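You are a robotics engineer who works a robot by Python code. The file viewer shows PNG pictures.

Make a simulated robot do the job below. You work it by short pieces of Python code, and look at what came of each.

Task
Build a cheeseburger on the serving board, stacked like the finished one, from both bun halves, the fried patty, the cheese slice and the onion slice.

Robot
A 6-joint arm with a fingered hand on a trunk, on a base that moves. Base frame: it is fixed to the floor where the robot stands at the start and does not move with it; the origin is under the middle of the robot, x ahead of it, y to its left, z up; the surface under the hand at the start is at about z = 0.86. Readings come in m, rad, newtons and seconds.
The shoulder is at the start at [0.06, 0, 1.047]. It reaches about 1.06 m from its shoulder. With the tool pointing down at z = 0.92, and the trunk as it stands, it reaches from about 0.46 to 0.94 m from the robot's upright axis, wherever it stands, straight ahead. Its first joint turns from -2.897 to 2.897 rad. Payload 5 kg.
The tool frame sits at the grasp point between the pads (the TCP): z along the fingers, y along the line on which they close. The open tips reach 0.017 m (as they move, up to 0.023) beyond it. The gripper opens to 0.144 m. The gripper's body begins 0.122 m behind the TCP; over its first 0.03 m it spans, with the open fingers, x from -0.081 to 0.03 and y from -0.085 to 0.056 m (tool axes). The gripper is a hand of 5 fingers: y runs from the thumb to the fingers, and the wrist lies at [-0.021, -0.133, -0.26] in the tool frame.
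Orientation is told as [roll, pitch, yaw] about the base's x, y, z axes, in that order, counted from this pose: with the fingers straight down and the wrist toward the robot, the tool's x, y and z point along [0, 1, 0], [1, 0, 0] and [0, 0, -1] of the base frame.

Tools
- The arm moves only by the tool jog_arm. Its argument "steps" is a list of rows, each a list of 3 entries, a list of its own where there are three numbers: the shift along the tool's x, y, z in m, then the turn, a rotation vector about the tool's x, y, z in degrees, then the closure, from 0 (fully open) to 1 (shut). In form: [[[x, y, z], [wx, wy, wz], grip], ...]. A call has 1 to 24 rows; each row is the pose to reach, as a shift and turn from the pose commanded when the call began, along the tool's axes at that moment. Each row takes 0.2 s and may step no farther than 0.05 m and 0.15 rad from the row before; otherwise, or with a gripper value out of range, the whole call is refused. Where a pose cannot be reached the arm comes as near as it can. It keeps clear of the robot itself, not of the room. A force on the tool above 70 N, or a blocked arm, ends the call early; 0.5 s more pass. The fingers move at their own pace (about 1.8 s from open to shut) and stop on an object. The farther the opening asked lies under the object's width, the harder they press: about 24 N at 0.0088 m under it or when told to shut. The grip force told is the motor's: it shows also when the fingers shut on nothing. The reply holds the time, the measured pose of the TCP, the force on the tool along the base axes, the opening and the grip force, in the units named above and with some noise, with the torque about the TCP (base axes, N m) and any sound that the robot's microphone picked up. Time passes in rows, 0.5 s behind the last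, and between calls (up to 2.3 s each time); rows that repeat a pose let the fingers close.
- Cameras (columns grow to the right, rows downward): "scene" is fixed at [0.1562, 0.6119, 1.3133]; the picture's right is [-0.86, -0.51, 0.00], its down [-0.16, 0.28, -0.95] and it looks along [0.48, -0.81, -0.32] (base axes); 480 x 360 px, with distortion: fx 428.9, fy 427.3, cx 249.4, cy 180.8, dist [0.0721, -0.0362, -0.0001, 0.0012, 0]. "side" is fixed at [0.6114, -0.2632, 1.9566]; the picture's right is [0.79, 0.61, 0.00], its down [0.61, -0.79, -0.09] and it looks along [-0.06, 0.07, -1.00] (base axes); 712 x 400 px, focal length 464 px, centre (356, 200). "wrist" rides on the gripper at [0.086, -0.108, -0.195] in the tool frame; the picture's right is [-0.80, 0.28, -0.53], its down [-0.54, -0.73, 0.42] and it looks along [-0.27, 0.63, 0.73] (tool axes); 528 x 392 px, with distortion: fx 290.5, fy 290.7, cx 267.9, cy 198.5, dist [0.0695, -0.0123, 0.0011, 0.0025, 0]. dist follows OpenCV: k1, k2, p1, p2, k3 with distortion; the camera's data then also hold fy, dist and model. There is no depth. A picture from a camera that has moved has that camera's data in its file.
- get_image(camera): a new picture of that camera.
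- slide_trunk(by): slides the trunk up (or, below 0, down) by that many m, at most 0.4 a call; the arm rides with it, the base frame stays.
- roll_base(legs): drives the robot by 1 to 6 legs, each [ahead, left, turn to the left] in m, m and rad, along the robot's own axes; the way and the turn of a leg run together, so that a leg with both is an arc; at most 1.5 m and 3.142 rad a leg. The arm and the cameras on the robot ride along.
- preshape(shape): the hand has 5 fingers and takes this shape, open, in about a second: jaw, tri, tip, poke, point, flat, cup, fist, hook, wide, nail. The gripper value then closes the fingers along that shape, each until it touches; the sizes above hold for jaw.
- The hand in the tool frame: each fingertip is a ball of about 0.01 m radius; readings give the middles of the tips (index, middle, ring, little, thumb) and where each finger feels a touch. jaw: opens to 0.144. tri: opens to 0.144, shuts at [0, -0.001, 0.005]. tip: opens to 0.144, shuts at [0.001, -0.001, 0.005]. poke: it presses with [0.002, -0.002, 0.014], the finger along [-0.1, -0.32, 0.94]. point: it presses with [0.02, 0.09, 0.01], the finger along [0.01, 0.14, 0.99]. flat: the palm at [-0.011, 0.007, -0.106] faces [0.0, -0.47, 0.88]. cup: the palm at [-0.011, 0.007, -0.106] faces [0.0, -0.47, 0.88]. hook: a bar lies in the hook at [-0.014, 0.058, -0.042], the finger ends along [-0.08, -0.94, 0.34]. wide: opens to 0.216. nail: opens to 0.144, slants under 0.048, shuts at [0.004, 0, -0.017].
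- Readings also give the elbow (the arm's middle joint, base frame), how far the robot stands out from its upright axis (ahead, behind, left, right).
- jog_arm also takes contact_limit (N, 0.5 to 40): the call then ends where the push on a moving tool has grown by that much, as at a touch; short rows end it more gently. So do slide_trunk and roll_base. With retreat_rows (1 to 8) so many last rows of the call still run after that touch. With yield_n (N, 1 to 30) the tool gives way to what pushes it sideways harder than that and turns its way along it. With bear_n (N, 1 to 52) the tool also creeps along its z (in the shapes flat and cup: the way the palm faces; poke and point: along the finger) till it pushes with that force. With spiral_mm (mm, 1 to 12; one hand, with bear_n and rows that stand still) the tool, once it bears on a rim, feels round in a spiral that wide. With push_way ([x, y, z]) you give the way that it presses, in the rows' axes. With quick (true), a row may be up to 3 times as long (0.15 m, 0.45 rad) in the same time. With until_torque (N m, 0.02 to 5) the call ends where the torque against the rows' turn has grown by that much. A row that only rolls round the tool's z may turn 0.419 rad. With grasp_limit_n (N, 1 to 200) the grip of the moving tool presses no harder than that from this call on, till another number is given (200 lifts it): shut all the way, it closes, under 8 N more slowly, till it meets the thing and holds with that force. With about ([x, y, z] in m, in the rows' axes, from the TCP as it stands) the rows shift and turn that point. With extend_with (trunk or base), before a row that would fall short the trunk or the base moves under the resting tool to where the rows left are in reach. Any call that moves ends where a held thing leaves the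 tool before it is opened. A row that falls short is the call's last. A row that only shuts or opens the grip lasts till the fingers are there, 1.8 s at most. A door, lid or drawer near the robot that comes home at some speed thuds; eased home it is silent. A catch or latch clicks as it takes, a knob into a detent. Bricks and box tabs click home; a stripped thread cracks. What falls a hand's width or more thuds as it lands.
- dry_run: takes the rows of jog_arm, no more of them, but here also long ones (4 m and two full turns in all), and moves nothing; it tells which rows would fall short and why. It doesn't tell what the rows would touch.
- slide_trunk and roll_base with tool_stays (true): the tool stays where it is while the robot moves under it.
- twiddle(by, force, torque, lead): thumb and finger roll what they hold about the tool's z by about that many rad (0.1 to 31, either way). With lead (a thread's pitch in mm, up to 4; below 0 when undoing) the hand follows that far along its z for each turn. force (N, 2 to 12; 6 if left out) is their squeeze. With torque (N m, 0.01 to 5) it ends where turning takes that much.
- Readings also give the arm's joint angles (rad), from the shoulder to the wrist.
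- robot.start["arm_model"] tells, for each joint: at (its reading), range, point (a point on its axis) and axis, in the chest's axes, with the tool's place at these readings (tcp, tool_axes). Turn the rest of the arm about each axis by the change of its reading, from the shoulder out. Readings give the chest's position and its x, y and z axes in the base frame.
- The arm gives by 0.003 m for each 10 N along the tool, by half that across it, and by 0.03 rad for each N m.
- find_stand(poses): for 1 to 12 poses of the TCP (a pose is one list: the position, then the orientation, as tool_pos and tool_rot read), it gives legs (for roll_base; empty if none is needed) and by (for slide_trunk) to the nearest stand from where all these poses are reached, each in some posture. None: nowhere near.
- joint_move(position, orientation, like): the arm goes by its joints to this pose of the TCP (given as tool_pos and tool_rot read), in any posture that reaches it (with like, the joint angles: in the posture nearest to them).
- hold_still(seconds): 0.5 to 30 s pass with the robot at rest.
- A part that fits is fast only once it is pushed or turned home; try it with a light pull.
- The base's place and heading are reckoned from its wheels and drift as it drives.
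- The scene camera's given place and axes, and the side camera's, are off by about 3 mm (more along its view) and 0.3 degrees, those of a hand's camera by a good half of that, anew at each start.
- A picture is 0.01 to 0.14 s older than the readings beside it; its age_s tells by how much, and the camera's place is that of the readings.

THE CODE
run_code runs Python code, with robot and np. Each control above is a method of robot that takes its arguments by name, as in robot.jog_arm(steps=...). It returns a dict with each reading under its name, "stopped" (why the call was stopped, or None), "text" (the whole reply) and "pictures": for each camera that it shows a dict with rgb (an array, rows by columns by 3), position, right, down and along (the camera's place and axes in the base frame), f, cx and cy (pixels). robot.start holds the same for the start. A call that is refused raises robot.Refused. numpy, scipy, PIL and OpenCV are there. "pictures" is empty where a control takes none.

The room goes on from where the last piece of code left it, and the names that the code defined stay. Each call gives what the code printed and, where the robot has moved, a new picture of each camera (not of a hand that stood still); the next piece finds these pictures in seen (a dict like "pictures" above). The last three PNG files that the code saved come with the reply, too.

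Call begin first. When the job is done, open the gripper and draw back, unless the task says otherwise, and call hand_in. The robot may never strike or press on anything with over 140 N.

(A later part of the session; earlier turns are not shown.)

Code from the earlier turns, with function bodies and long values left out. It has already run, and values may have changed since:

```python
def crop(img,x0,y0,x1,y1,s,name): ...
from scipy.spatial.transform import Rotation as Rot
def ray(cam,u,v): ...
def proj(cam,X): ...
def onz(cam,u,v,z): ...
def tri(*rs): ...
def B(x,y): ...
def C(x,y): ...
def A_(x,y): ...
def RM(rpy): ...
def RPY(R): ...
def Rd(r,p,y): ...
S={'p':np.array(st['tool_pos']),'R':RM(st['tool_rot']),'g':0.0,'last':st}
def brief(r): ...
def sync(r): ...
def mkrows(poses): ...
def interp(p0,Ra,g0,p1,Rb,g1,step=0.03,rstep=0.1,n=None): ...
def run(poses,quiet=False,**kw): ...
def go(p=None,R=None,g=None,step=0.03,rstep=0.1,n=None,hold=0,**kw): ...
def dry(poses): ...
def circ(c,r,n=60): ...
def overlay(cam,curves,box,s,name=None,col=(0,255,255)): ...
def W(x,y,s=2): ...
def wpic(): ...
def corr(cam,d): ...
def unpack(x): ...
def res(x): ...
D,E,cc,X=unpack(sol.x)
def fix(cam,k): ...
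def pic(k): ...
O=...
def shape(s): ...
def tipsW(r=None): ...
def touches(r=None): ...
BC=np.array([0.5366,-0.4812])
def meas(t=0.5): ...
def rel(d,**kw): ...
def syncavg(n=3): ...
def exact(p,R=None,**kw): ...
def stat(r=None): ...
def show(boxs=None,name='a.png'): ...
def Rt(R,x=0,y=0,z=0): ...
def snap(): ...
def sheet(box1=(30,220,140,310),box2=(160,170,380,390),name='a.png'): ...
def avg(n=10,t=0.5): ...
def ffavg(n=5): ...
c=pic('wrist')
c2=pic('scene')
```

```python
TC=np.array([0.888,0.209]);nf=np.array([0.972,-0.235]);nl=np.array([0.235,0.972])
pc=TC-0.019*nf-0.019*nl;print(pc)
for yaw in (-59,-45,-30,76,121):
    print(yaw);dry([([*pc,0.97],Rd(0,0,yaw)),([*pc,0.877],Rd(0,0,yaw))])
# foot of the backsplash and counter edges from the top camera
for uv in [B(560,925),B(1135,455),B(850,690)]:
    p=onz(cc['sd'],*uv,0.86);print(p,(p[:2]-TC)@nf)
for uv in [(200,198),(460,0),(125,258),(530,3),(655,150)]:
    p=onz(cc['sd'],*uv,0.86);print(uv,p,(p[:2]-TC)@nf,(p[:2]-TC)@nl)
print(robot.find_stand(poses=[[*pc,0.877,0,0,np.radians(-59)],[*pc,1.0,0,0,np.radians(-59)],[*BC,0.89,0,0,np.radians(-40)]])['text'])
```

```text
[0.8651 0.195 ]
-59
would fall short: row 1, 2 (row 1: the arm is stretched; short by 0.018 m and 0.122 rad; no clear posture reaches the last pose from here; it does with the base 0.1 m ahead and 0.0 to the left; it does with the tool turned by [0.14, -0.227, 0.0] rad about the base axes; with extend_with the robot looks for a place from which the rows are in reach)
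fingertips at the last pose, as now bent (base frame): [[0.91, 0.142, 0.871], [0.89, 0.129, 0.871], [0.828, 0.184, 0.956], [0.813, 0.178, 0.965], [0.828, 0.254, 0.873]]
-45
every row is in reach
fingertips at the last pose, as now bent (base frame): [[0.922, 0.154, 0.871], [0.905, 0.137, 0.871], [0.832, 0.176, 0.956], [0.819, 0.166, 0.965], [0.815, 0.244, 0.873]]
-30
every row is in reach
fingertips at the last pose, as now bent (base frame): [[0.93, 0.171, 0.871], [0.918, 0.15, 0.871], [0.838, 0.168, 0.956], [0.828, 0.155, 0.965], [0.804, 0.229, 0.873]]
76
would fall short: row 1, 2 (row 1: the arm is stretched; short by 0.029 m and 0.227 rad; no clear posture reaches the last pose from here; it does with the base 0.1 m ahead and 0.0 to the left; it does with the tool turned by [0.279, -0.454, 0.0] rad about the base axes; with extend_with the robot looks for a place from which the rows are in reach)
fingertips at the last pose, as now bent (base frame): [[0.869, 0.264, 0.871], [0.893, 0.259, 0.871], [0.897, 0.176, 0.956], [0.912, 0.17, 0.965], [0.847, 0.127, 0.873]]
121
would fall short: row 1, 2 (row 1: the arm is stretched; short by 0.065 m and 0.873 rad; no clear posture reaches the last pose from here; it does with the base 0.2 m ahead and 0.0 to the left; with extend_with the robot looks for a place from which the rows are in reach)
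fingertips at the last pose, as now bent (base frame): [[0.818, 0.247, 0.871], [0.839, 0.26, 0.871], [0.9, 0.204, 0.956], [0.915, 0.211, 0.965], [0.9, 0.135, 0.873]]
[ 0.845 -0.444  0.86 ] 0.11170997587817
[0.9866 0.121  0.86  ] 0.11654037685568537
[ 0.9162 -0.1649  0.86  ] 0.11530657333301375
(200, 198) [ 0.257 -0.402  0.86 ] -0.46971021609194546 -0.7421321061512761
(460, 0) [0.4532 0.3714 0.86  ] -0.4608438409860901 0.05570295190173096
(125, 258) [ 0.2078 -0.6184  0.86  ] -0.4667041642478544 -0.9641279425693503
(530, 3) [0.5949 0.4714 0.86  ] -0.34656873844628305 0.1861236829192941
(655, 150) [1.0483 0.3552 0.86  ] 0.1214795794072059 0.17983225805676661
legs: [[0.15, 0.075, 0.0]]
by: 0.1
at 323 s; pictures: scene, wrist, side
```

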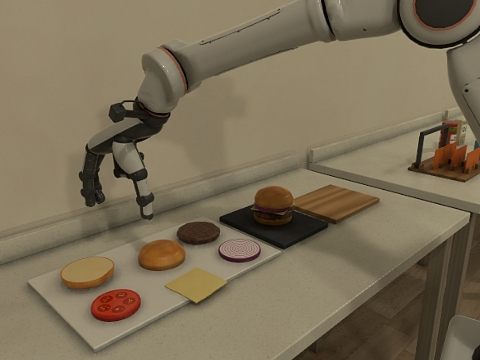

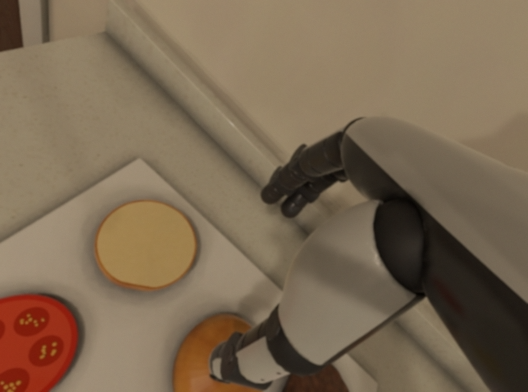

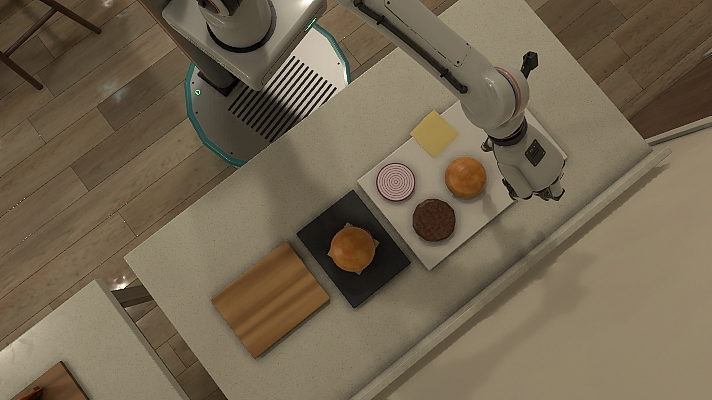

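```python
pc=TC-0.026*nf-0.020*nl;print(pc)
dry([([*pc,0.97],Rd(0,0,-50)),([*pc,0.877],Rd(0,0,-50))])
dry([([*pc,0.889],Rd(0,0,35))])
Rg=Rt(Rd(0,0,35),x=-0.7)
go([0.7955,0.1455,0.97],Rg,quiet=True)
exact([0.7955,0.1455,0.897],Rg,step=0.02)
go([0.7955,0.1455,0.8885],step=0.003,contact_limit=2.5)
go(g=0.33,n=1,hold=2,quiet=True);go(g=0.40,n=1,hold=2,quiet=True);stat()
LOG=[];snap()
mid=(np.array([0.7955,0.1455])+pc)/2
go([*mid,0.889],step=0.004);snap()
go([*pc,0.8895],step=0.004);snap()
go(g=0.2,n=1,hold=2,quiet=True);snap()
sheet(box1=(0,220,130,320))
```

```text
[0.858  0.1957]
every row is in reach
fingertips at the last pose, as now bent (base frame): [[0.911, 0.15, 0.871], [0.892, 0.135, 0.871], [0.823, 0.18, 0.956], [0.809, 0.171, 0.965], [0.812, 0.249, 0.873]]
every row is in reach
fingertips at the last pose, as now bent (base frame): [[0.907, 0.245, 0.883], [0.921, 0.225, 0.883], [0.87, 0.16, 0.968], [0.877, 0.146, 0.977], [0.8, 0.155, 0.885]]
t 328.3 pos [0.7973, 0.1453, 0.8965] rpy [ 0.  -0.7 35.1] F [-0.5, 1.0, -0.1] w 0.1194 ff 0.0 stop None
t 329.3 pos [0.7964, 0.1453, 0.887] rpy [ 0.  -0.7 35.1] F [1.0, -0.4, 0.1] w 0.1194 ff 0.1 stop None
w 0.0844 ff 0.7 ['mean force: [-0.11, -0.09, 0.84]', 'touch: [-, -, -, -, [0.0051, -0.0584, 0.0175]]'] [[12.0, 52.5, 6.7], [-12.0, 50.6, 6.7], [-0.4, -53.0, 5.5]]
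t 335.3 pos [0.8273, 0.1707, 0.8866] rpy [ 0.  -0.6 35.1] F [-0.1, 0.5, -0.3] w 0.0841 ff 0.4 stop None
t 337.9 pos [0.8583, 0.194, 0.8878] rpy [ 0.  -0.6 35.1] F [0.4, -0.5, -0.9] w 0.0841 ff 0.8 stop None
at 339 s; pictures: scene, wrist, side, a.png
```

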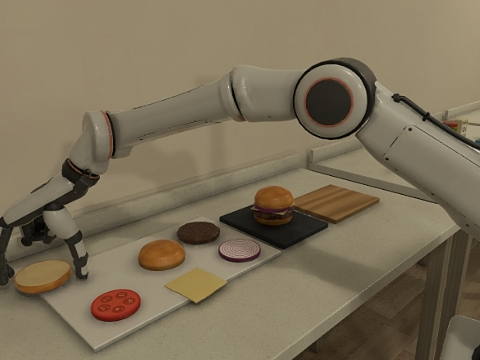

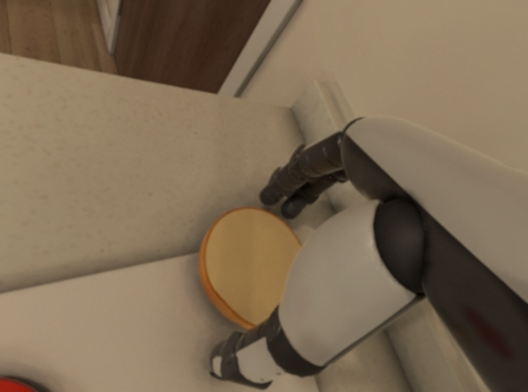

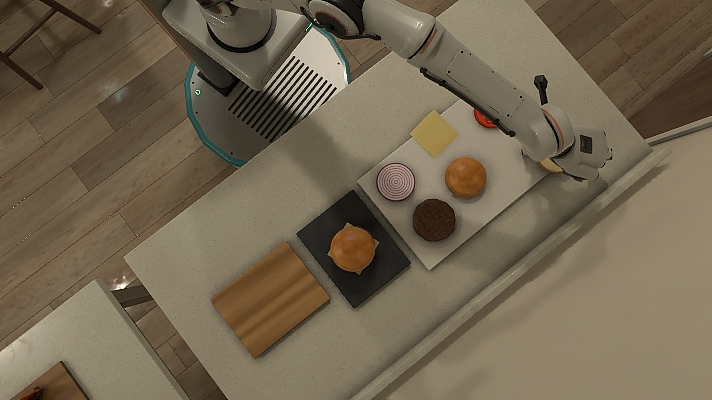

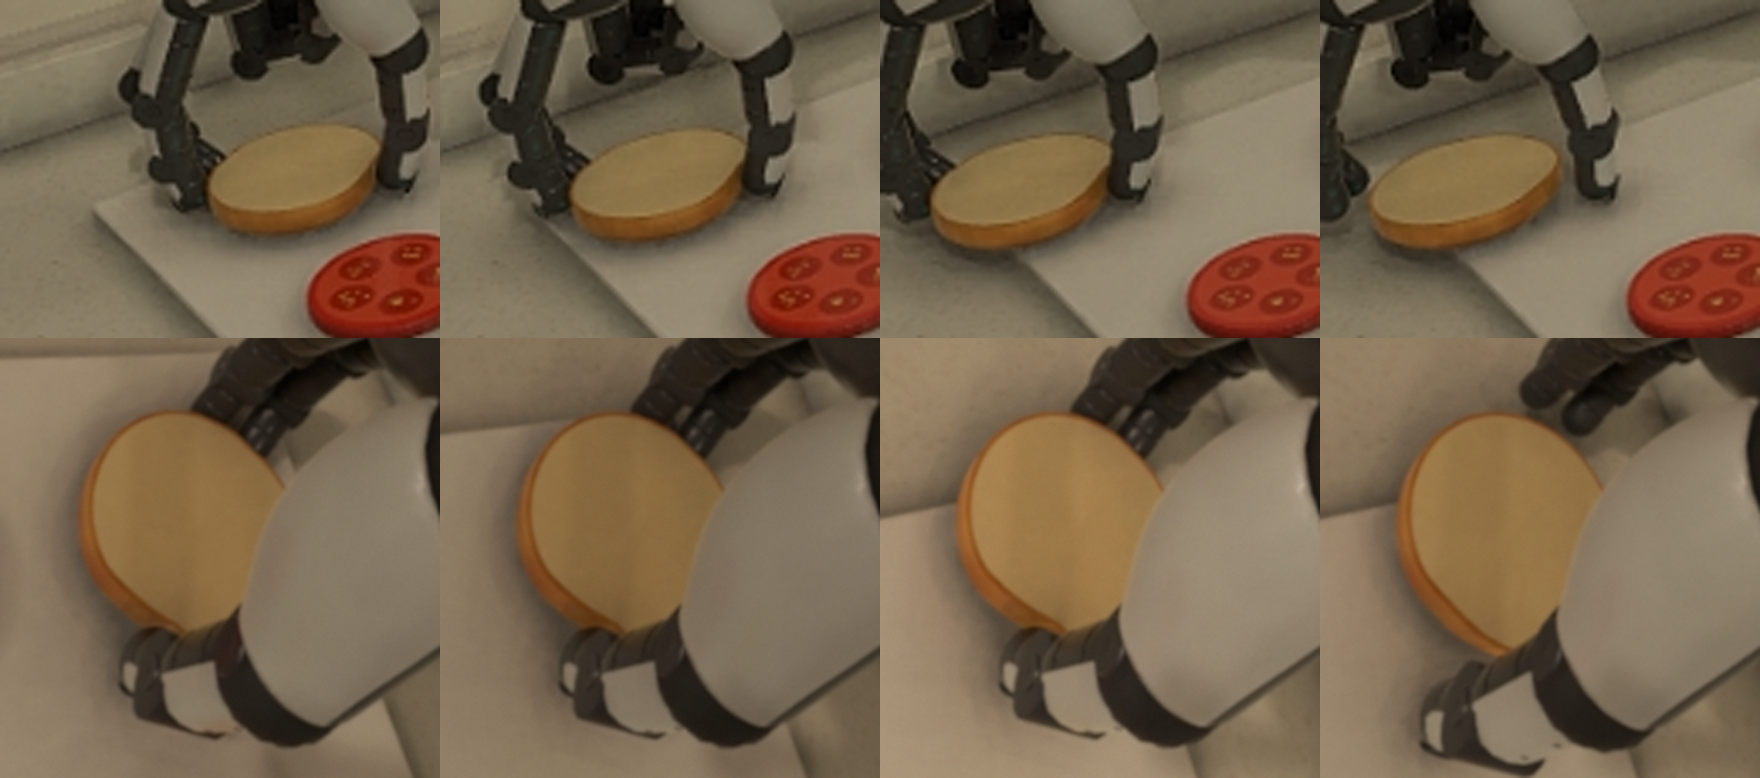

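```python
rel([0,0,0.06],quiet=True)
go([0.82,0.18,0.97],quiet=True)
Rg=Rt(Rd(0,0,-50),x=-0.7)
go([0.82,0.18,0.97],Rg,rstep=0.07)
exact([*pc,0.925],Rg,step=0.02)
print(S['last']['joint angles'])
c=pic('wrist');c2=pic('scene');c3=pic('side')
def line(a,b,n=40): return np.linspace(a,b,n)
edges=[line([*TC,0.87],[*(TC-0.15*nf),0.87]),line([*TC,0.87],[*(TC-0.15*nl),0.87])]
overlay(c,[circ([*pc,0.889],0.0475)]+edges,(120,150,400,392),4,'a.png')
overlay(c2,[circ([*pc,0.889],0.0475)]+edges,(0,200,130,320),8,'b.png');
```

```text
t 345.9 pos [0.8194, 0.18, 0.9683] rpy [  0.1  -0.7 -50.1] F [0.3, 0.3, -0.3] w 0.1165 ff 0.1 stop None
t 349.0 pos [0.8585, 0.1957, 0.9246] rpy [ -0.1  -0.6 -50. ] F [0.5, -0.1, -1.1] w 0.1165 ff 0.0 stop None
[-0.391, 1.131, 0.0, 0.482, -1.119, 1.613, 0.869]
at 349 s; pictures: scene, wrist, side, a.png, b.png
```

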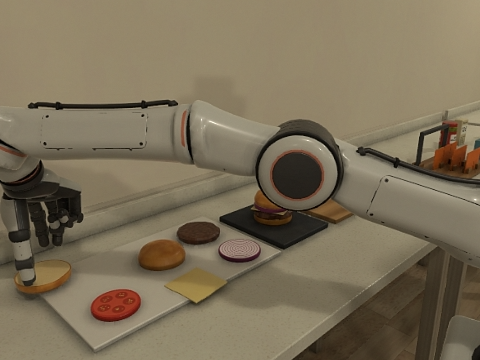

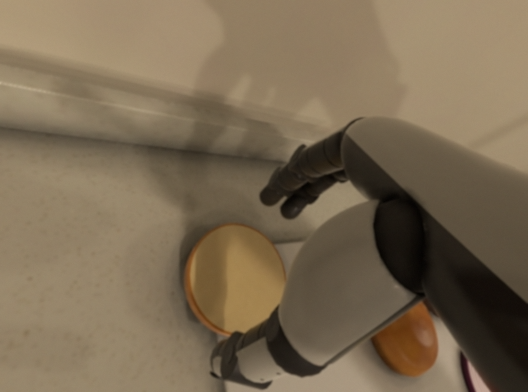

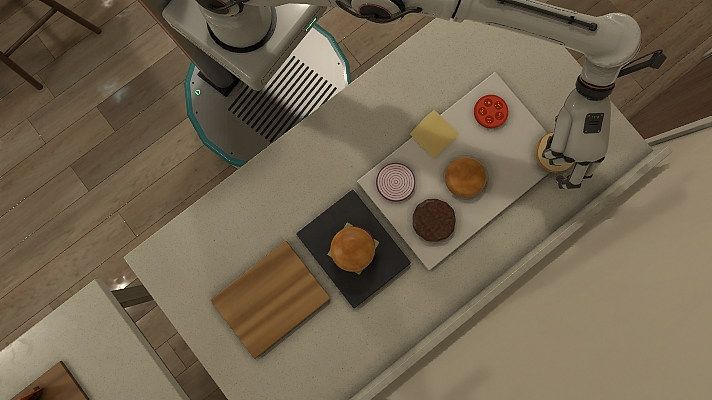

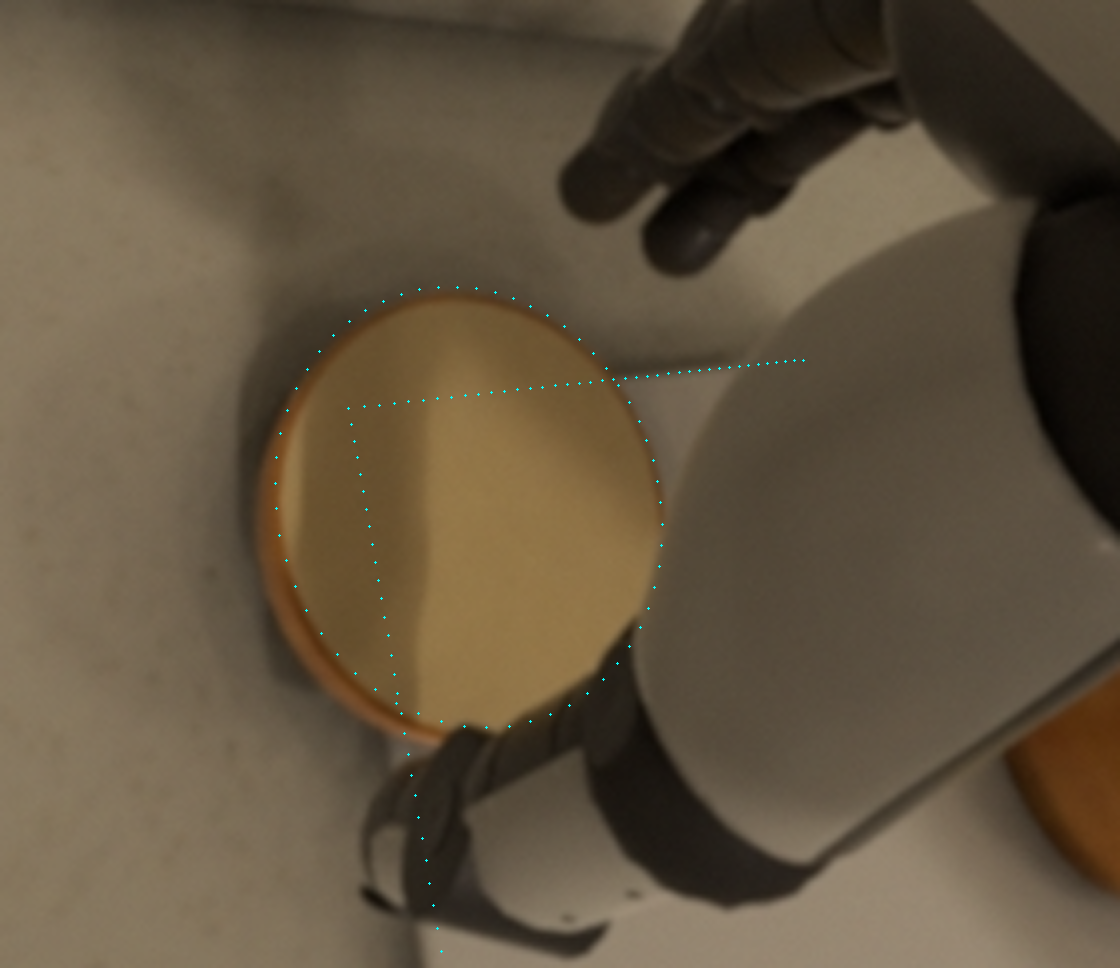

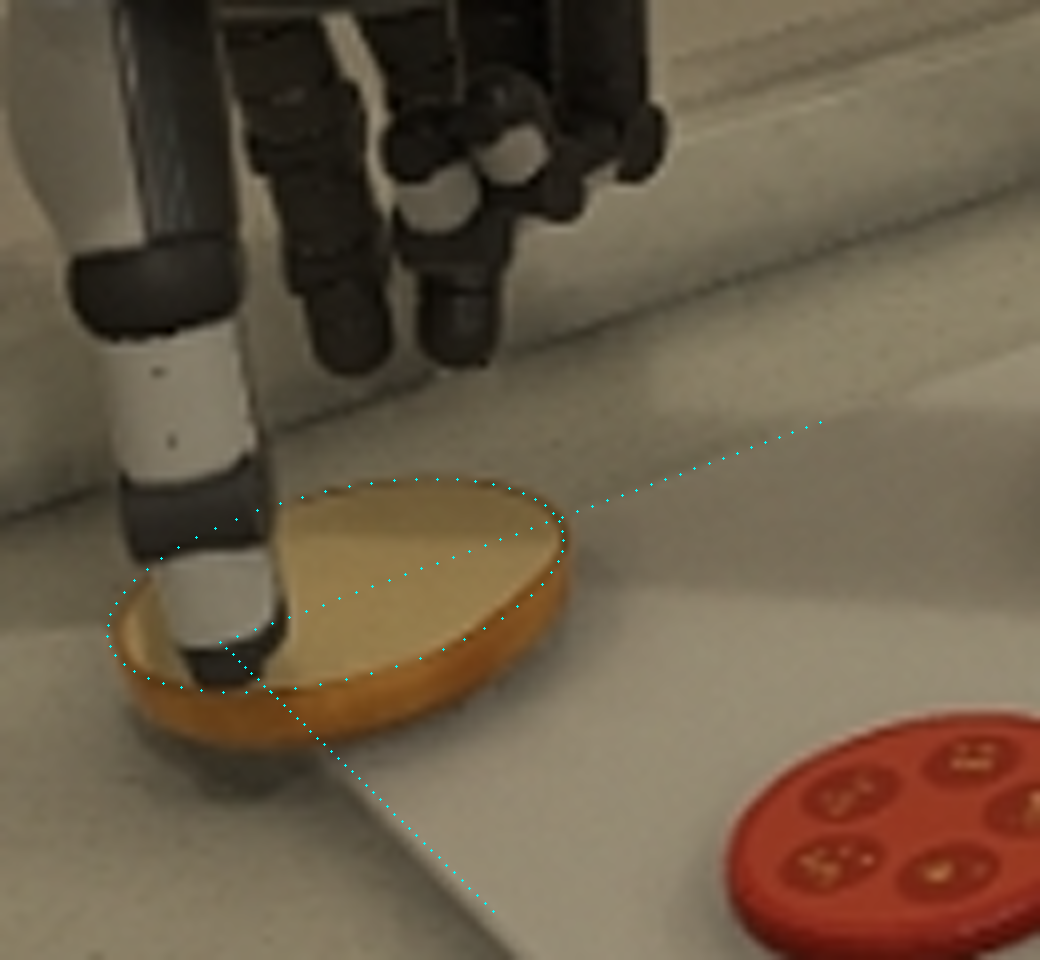

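```python
pb=np.array([0.858,0.198])
go([*pb,0.897],step=0.007,contact_limit=3)
r=go([*pb,0.870],step=0.0012,contact_limit=2)
meas();print(S['last']['tool_pos']);stat();print(tipsW()[[0,1,4]])
rel([0,0,0.0005],quiet=True)
LOG=[];snap()
for g in [0.33,0.39]:
    r=go(g=g,n=1,hold=3,quiet=True);print(g,end=' ');stat();snap()
print(tipsW()[[0,1,4]])
sheet(box1=(0,220,110,320))
```

```text
t 350.6 pos [0.858, 0.1982, 0.8973] rpy [ -0.1  -0.6 -50. ] F [0.5, 0.1, 0.4] w 0.1165 ff 0.1 stop None
!! stopped/err stopped in row 19: the force on the tool changed by as much as was asked; the commanded pose now lies on the row's line, as far along as the tool got 0.0066
t 355.0 pos [0.8575, 0.1984, 0.8766] rpy [ -0.1  -0.8 -49.9] F [0.8, -0.2, 1.0] w 0.1166 ff 0.1 stop stopped in row 19: the force on the tool changed by as much as was asked; the commanded pose now lies on the row's line, as far along as the tool got
[0.8574, 0.1986, 0.8764]
w 0.1164 ff 0.1 ['mean force: [0.81, 0.32, 1.01]', 'touch: [-, -, -, -, [0.0052, -0.0771, 0.0159]]'] [[11.6, 66.9, 6.4], [-13.1, 68.1, 5.8], [-0.1, -68.5, 3.4]]
[[0.9094 0.1548 0.8708]
 [0.8913 0.138  0.8714]
 [0.8132 0.2509 0.8722]]
0.33 w 0.0962 ff 0.1 ['mean force: [-0.05, -0.06, 0.19]'] [[12.1, 57.6, 4.0], [-12.7, 58.4, 6.4], [0.2, -59.4, 4.4]]
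0.39 w 0.0885 ff 0.0 ['mean force: [0.68, -0.34, 0.41]', 'touch: [-, [-0.0168, 0.048, 0.0083], -, -, [0.0057, -0.0625, 0.0171]]'] [[11.2, 53.8, 5.7], [-11.5, 54.9, 4.2], [0.1, -54.2, 3.7]]
[[0.9028 0.165  0.8732]
 [0.8861 0.1495 0.8747]
 [0.8245 0.2403 0.874 ]]
at 359 s; pictures: scene, wrist, side, a.png
```

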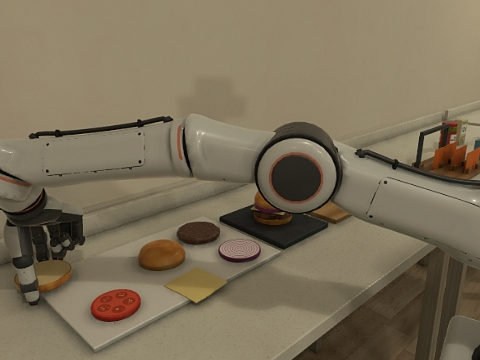

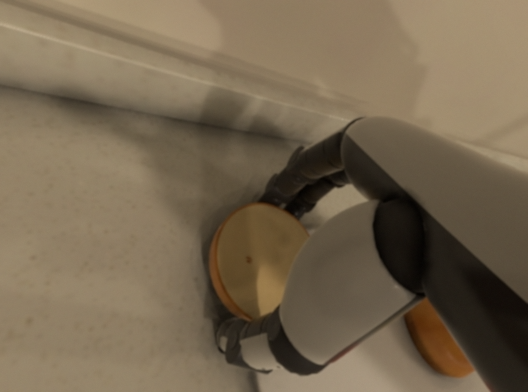

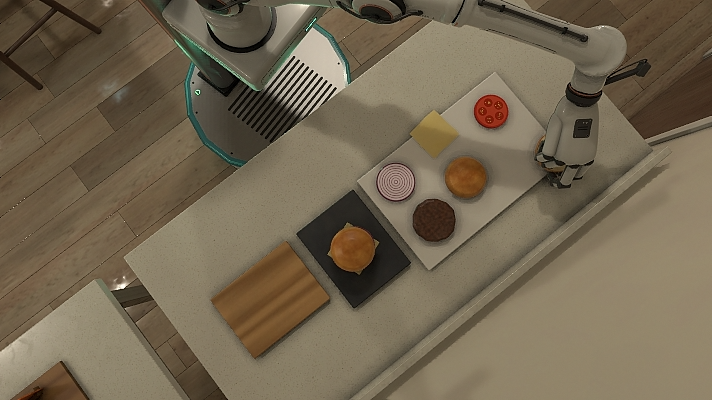

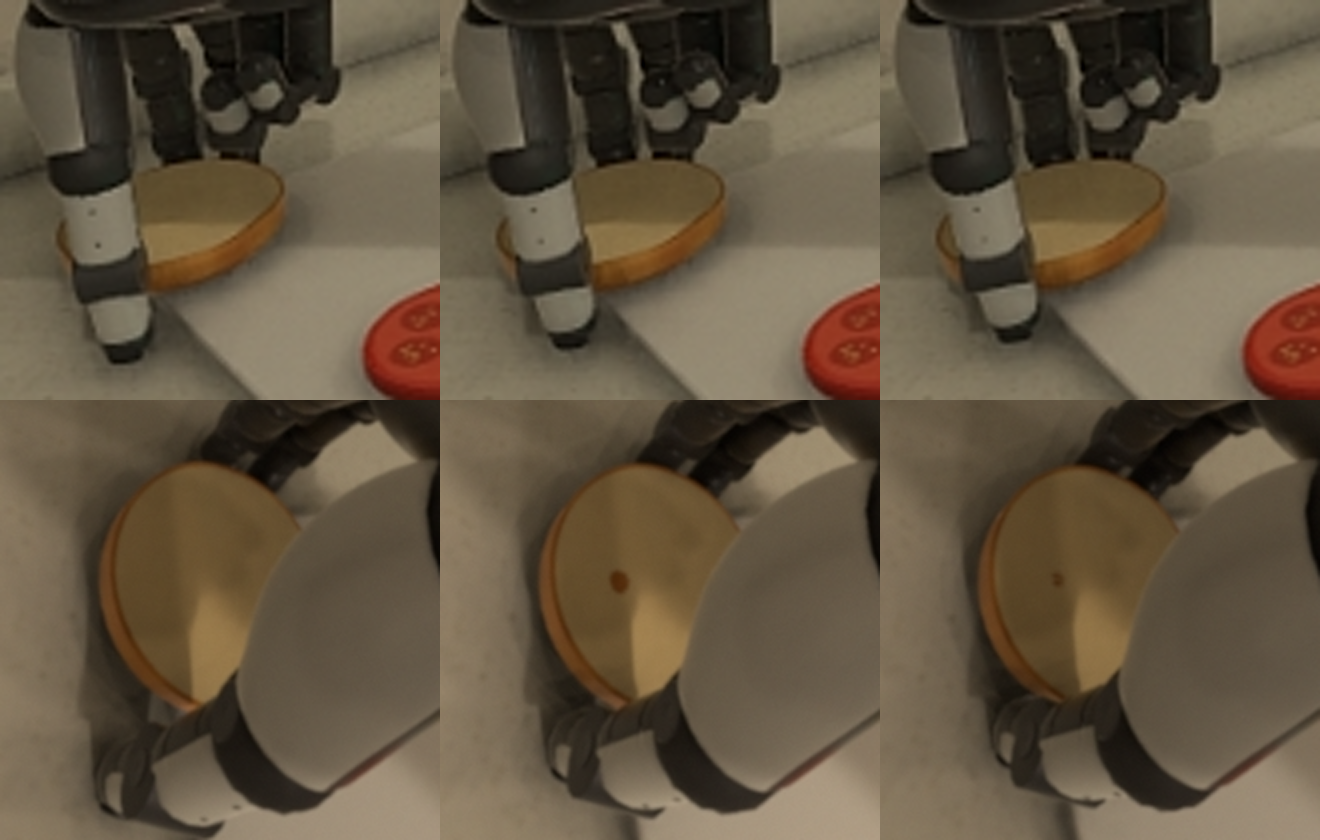

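```python
d=0.006*nf+0.002*nl
rel([*d,0],step=0.002)
LOG=[]
for g in [0.43,0.47]:
    r=go(g=g,n=1,hold=3,quiet=True);print(g,end=' ');stat()
snap();print(tipsW()[[0,1,4]])
r=rel([0,0,0.006],n=2,g=0.50,hold=2);stat();snap()
r=rel([0,0,0.008],n=2);stat();snap()
r=rel([0,0,0.008],n=2);stat();snap()
sheet(box1=(0,210,110,320))
```

```text
t 360.7 pos [0.8634, 0.1998, 0.8778] rpy [  0.1  -0.5 -49.9] F [-0.8, 0.2, 1.0] w 0.0881 ff 0.0 stop None
0.43 w 0.0796 ff 0.6 ['mean force: [-0.39, 0.29, 1.1]', 'touch: [-, -, -, -, [0.0047, -0.0577, 0.0171]]'] [[11.6, 48.7, 6.1], [-11.7, 49.6, 6.1], [-0.2, -51.5, 4.2]]
0.47 w 0.0749 ff 0.6 ['mean force: [0.08, -0.22, 1.07]', 'touch: [-, [-0.0183, 0.0431, 0.0113], -, -, -]'] [[11.4, 47.3, 6.3], [-11.4, 47.1, 6.5], [0.3, -50.3, 3.6]]
[[0.9039 0.1697 0.872 ]
 [0.8864 0.1552 0.8718]
 [0.8326 0.2372 0.8737]]
t 364.6 pos [0.8656, 0.1983, 0.8832] rpy [  0.1  -0.6 -49.9] F [0.3, -0.5, -0.9] w 0.0698 ff 0.5 stop None
w 0.0698 ff 0.5 ['mean force: [-0.12, 0.12, 0.15]'] [[11.7, 43.4, 6.2], [-12.0, 44.4, 5.3], [0.1, -46.3, 3.8]]
t 365.5 pos [0.8643, 0.1994, 0.8918] rpy [  0.1  -0.6 -49.9] F [0.8, 0.8, 0.0] w 0.0694 ff 1.0 stop None
w 0.0694 ff 1.0 [] [[11.7, 43.4, 6.2], [-12.0, 44.4, 5.3], [0.1, -46.3, 3.8]]
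t 366.4 pos [0.8649, 0.1986, 0.8997] rpy [  0.1  -0.6 -49.9] F [0.3, 0.3, 0.3] w 0.0693 ff 0.5 stop None
w 0.0693 ff 0.5 [] [[11.7, 43.4, 6.2], [-12.0, 44.4, 5.3], [0.1, -46.3, 3.8]]
at 366 s; pictures: scene, wrist, side, a.png
```

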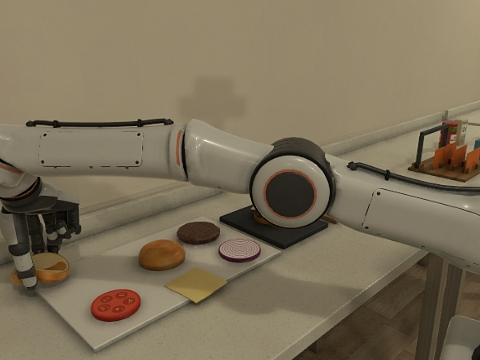

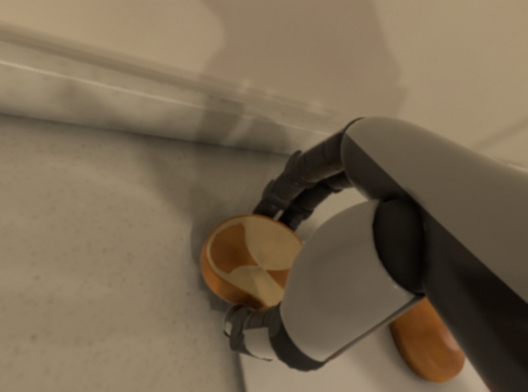

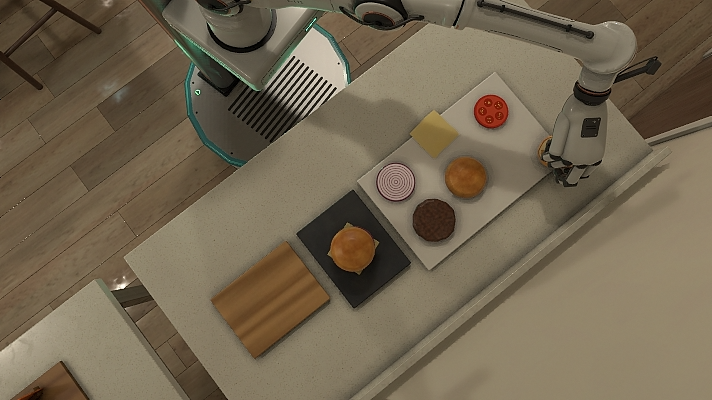

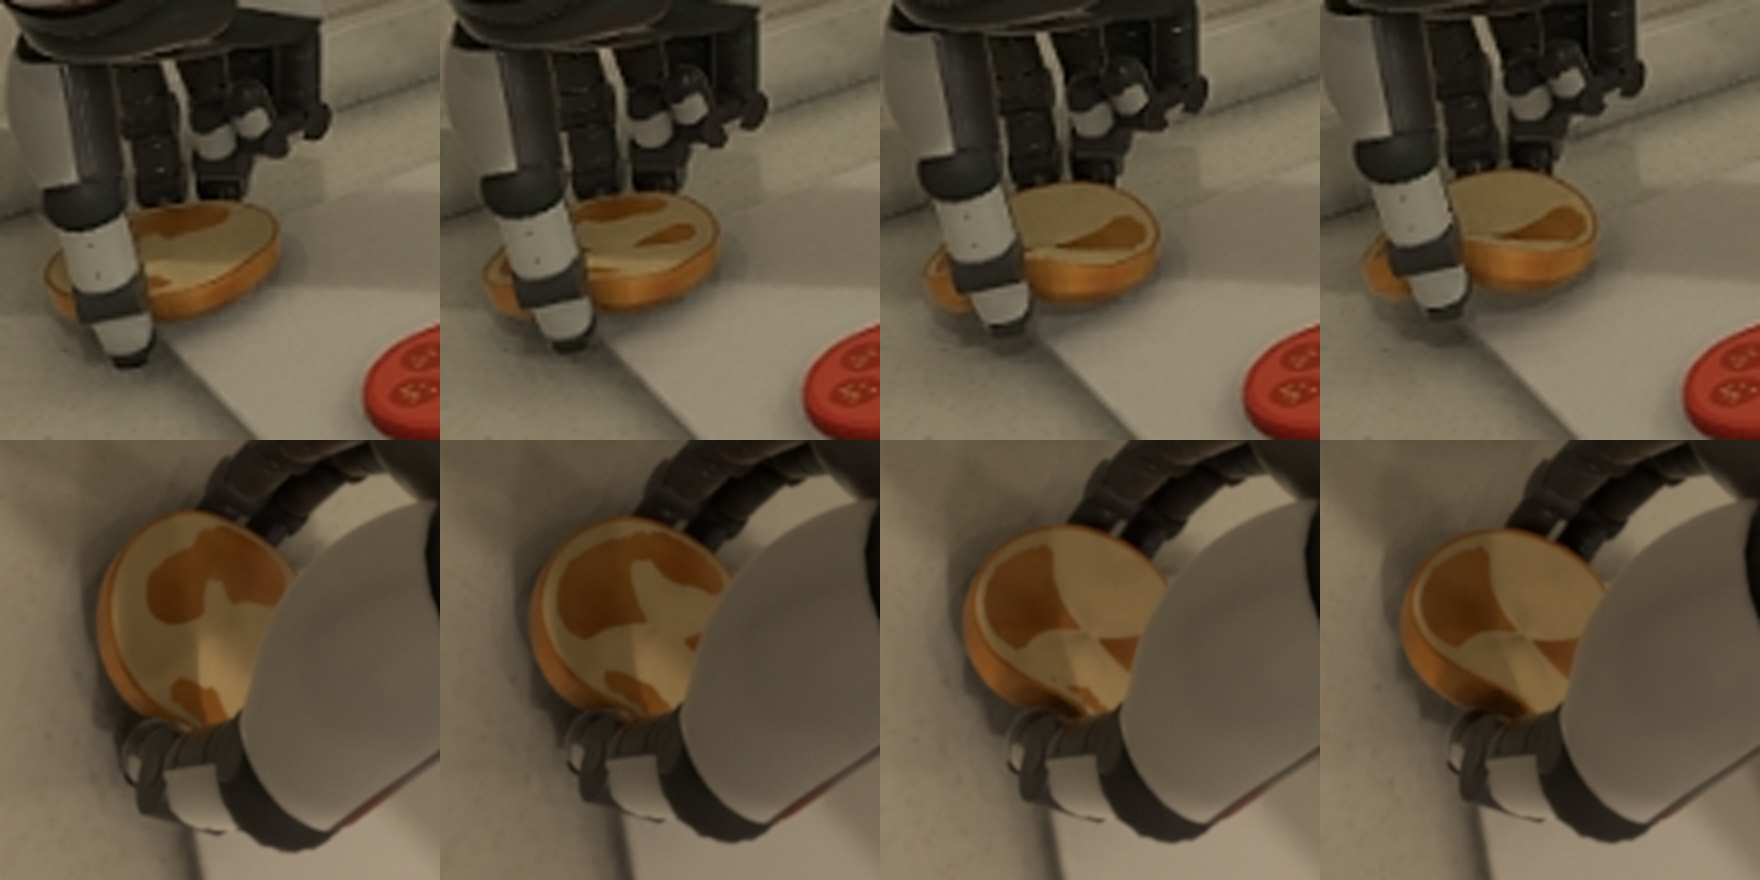

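```python
LOG=[]
d=-0.03*nf-0.03*nl
r=rel([0,0,0.008],n=3);stat();snap()
r=rel([*d,0.002],step=0.008);stat();snap()
r=meas(3);stat();snap()
r=meas(3);stat();snap()
sheet(box1=(0,200,120,320))
```

```text
t 368.1 pos [0.8649, 0.1987, 0.9086] rpy [  0.1  -0.6 -49.9] F [0.9, 0.7, 0.3] w 0.0692 ff 0.0 stop None
w 0.0692 ff 0.0 [] [[11.7, 43.4, 6.2], [-12.0, 44.4, 5.3], [0.1, -46.3, 3.8]]
t 370.3 pos [0.8269, 0.1756, 0.9101] rpy [  0.1  -0.6 -49.9] F [0.7, -0.6, -0.7] w 0.0691 ff 0.4 stop None
w 0.0691 ff 0.4 [] [[11.7, 43.4, 6.2], [-12.0, 44.4, 5.3], [0.1, -46.3, 3.8]]
w 0.0691 ff 0.6 ['mean force: [-0.14, 0.02, -0.35]'] [[11.7, 43.4, 6.2], [-12.0, 44.4, 5.3], [0.1, -46.3, 3.8]]
w 0.0691 ff 0.9 ['mean force: [-0.04, -0.12, -0.18]'] [[11.7, 43.4, 6.2], [-12.0, 44.4, 5.3], [0.1, -46.3, 3.8]]
at 376 s; pictures: scene, wrist, side, a.png
```

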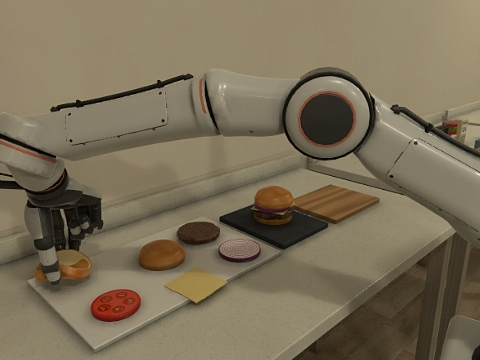

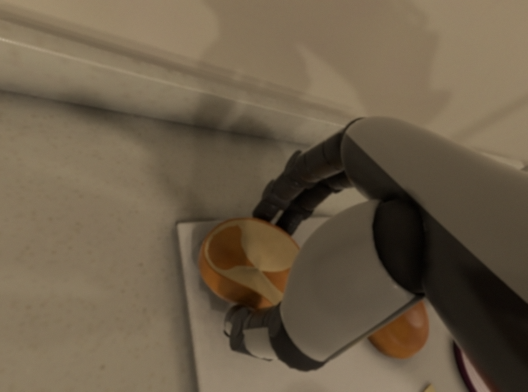

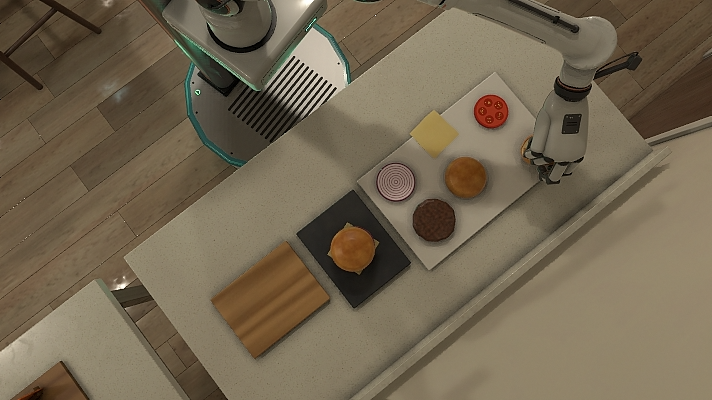

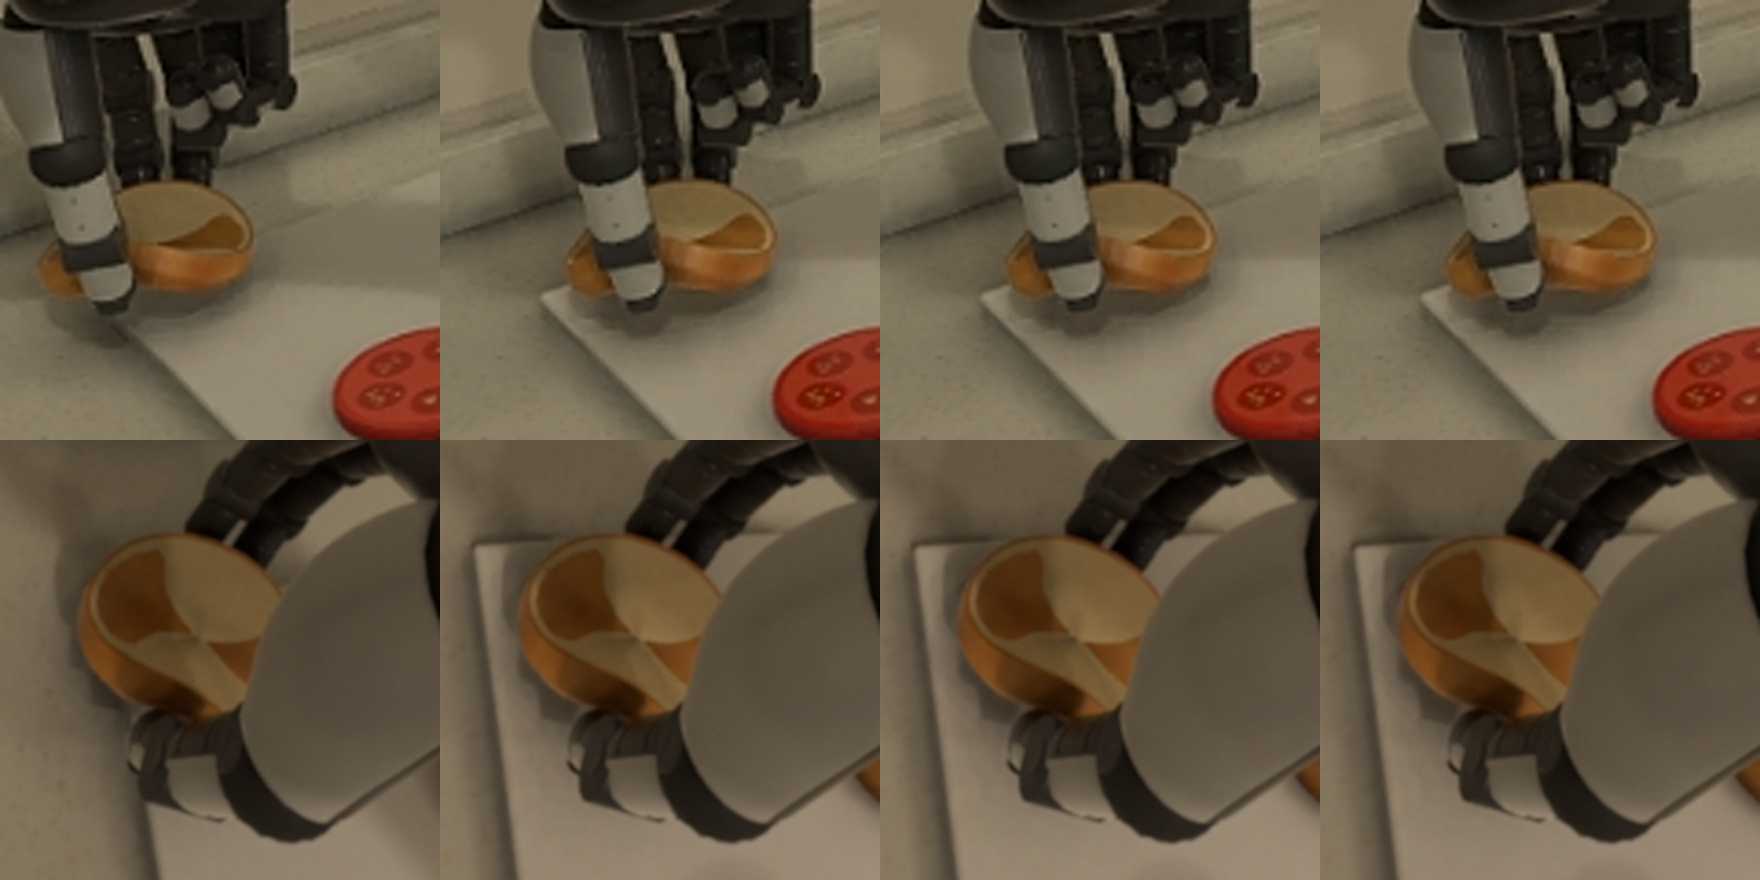

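```python
def T(f,l,z): return np.array([*(TC+f*nf+l*nl),z])
def path(wps,R1=None,n=24,g=None):
    W_=np.array([S['p']]+[np.array(w,float) for w in wps]);L=np.r_[0,np.cumsum(np.linalg.norm(np.diff(W_,axis=0),axis=1))]
    Ra=S['R'];rv=Rot.from_matrix(Ra.T@(Ra if R1 is None else R1)).as_rotvec();out=[]
    for i in range(1,n+1):
        t=i/n;s=0.5-0.5*np.cos(np.pi*t)
        p=np.array([np.interp(s*L[-1],L,W_[:,k]) for k in range(3)])
        out.append((p,Ra@Rot.from_rotvec(rv*s).as_matrix(),S['g'] if g is None else g))
    return out
dry([(T(-0.04,-0.10,0.95),S['R']),(T(-0.03,-0.4,0.95),S['R']),(T(-0.03,-0.58,0.95),S['R']),(T(-0.06,-0.69,0.94),S['R']),([*BC,0.92],S['R']),([*BC,0.89],S['R'])])
LOG=[]
r=run(path([T(-0.045,-0.08,0.945),T(-0.03,-0.2,0.95),T(-0.03,-0.42,0.95)]));snap()
if not r['stopped']:
    r=run(path([T(-0.03,-0.58,0.945),T(-0.06,-0.69,0.935),[*BC,0.925]]));snap()
sheet(box1=(140,140,400,290))
```

```text
every row is in reach
fingertips at the last pose, as now bent (base frame): [[0.573, -0.507, 0.883], [0.555, -0.523, 0.884], [0.502, -0.496, 0.968], [0.488, -0.505, 0.977], [0.506, -0.446, 0.884]]
t 382.0 pos [0.7597, -0.1937, 0.9482] rpy [  0.2  -1.  -50.2] F [0.3, 0.3, 0.1] w 0.0691 ff 0.4 stop None
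t 387.1 pos [0.5354, -0.481, 0.9224] rpy [  0.3  -1.  -50.2] F [-0.4, -0.3, 0.6] w 0.0691 ff 0.6 stop None
at 387 s; pictures: scene, wrist, side, a.png
```

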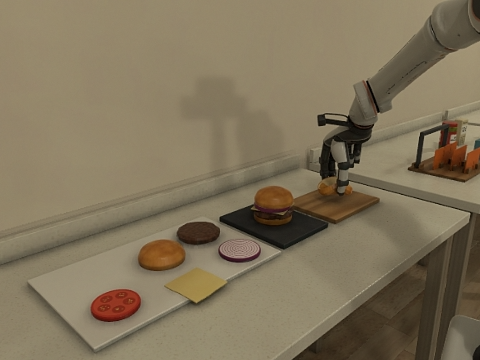

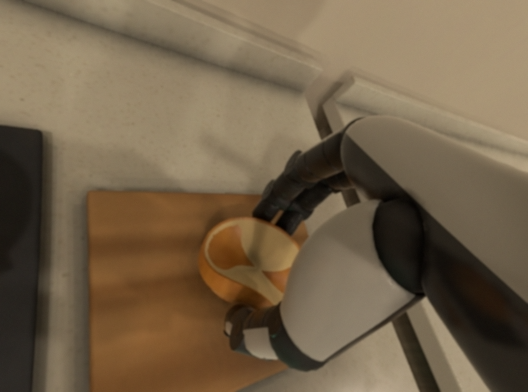

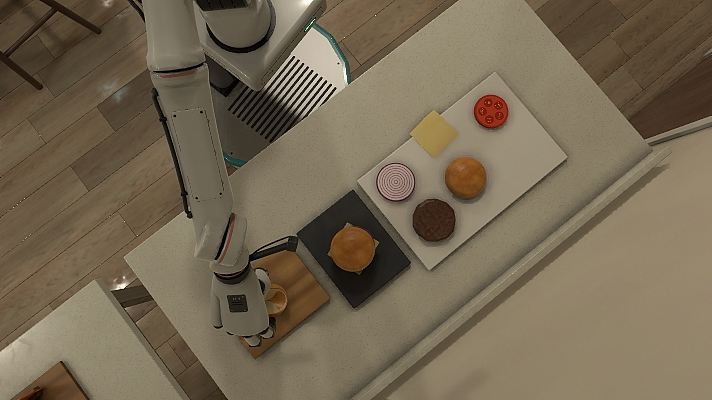

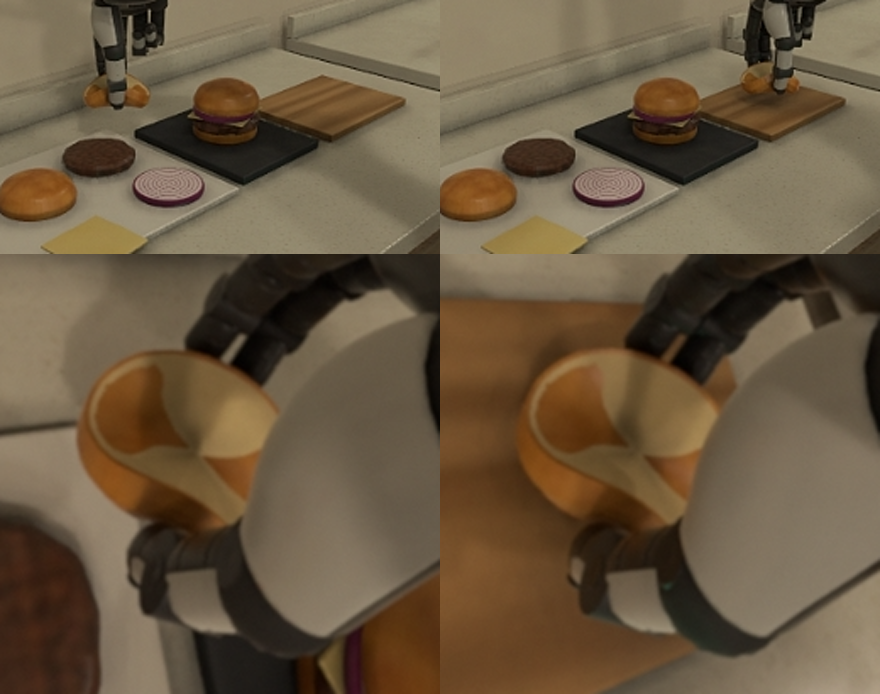

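```python
r=go([*BC,0.896],step=0.003,contact_limit=2.5)
go(g=0.42,n=1,hold=1,quiet=True);go(g=0.34,n=1,hold=1,quiet=True);go(g=0.18,n=1,hold=2,quiet=True)
rel([0,0,0.03],step=0.01,quiet=True)
go([0.53,-0.55,1.0],Rd(0,0,-40))
meas();c=pic('wrist');c2=pic('scene');c3=pic('side')
overlay(c,[circ([*BC,0.894],0.0475)],(0,120,300,392),3,'a.png')
overlay(c2,[circ([*BC,0.894],0.0475)],(280,160,400,240),8,'b.png');
```

```text
t 389.5 pos [0.5352, -0.4818, 0.8939] rpy [  0.2  -1.  -50.2] F [0.2, 0.0, -0.2] w 0.0691 ff 1.0 stop None
t 396.0 pos [0.5287, -0.5511, 0.9982] rpy [  0.1   0.  -40.2] F [-0.7, 0.0, 0.1] w 0.1172 ff 0.0 stop None
at 397 s; pictures: scene, wrist, side, a.png, b.png
```

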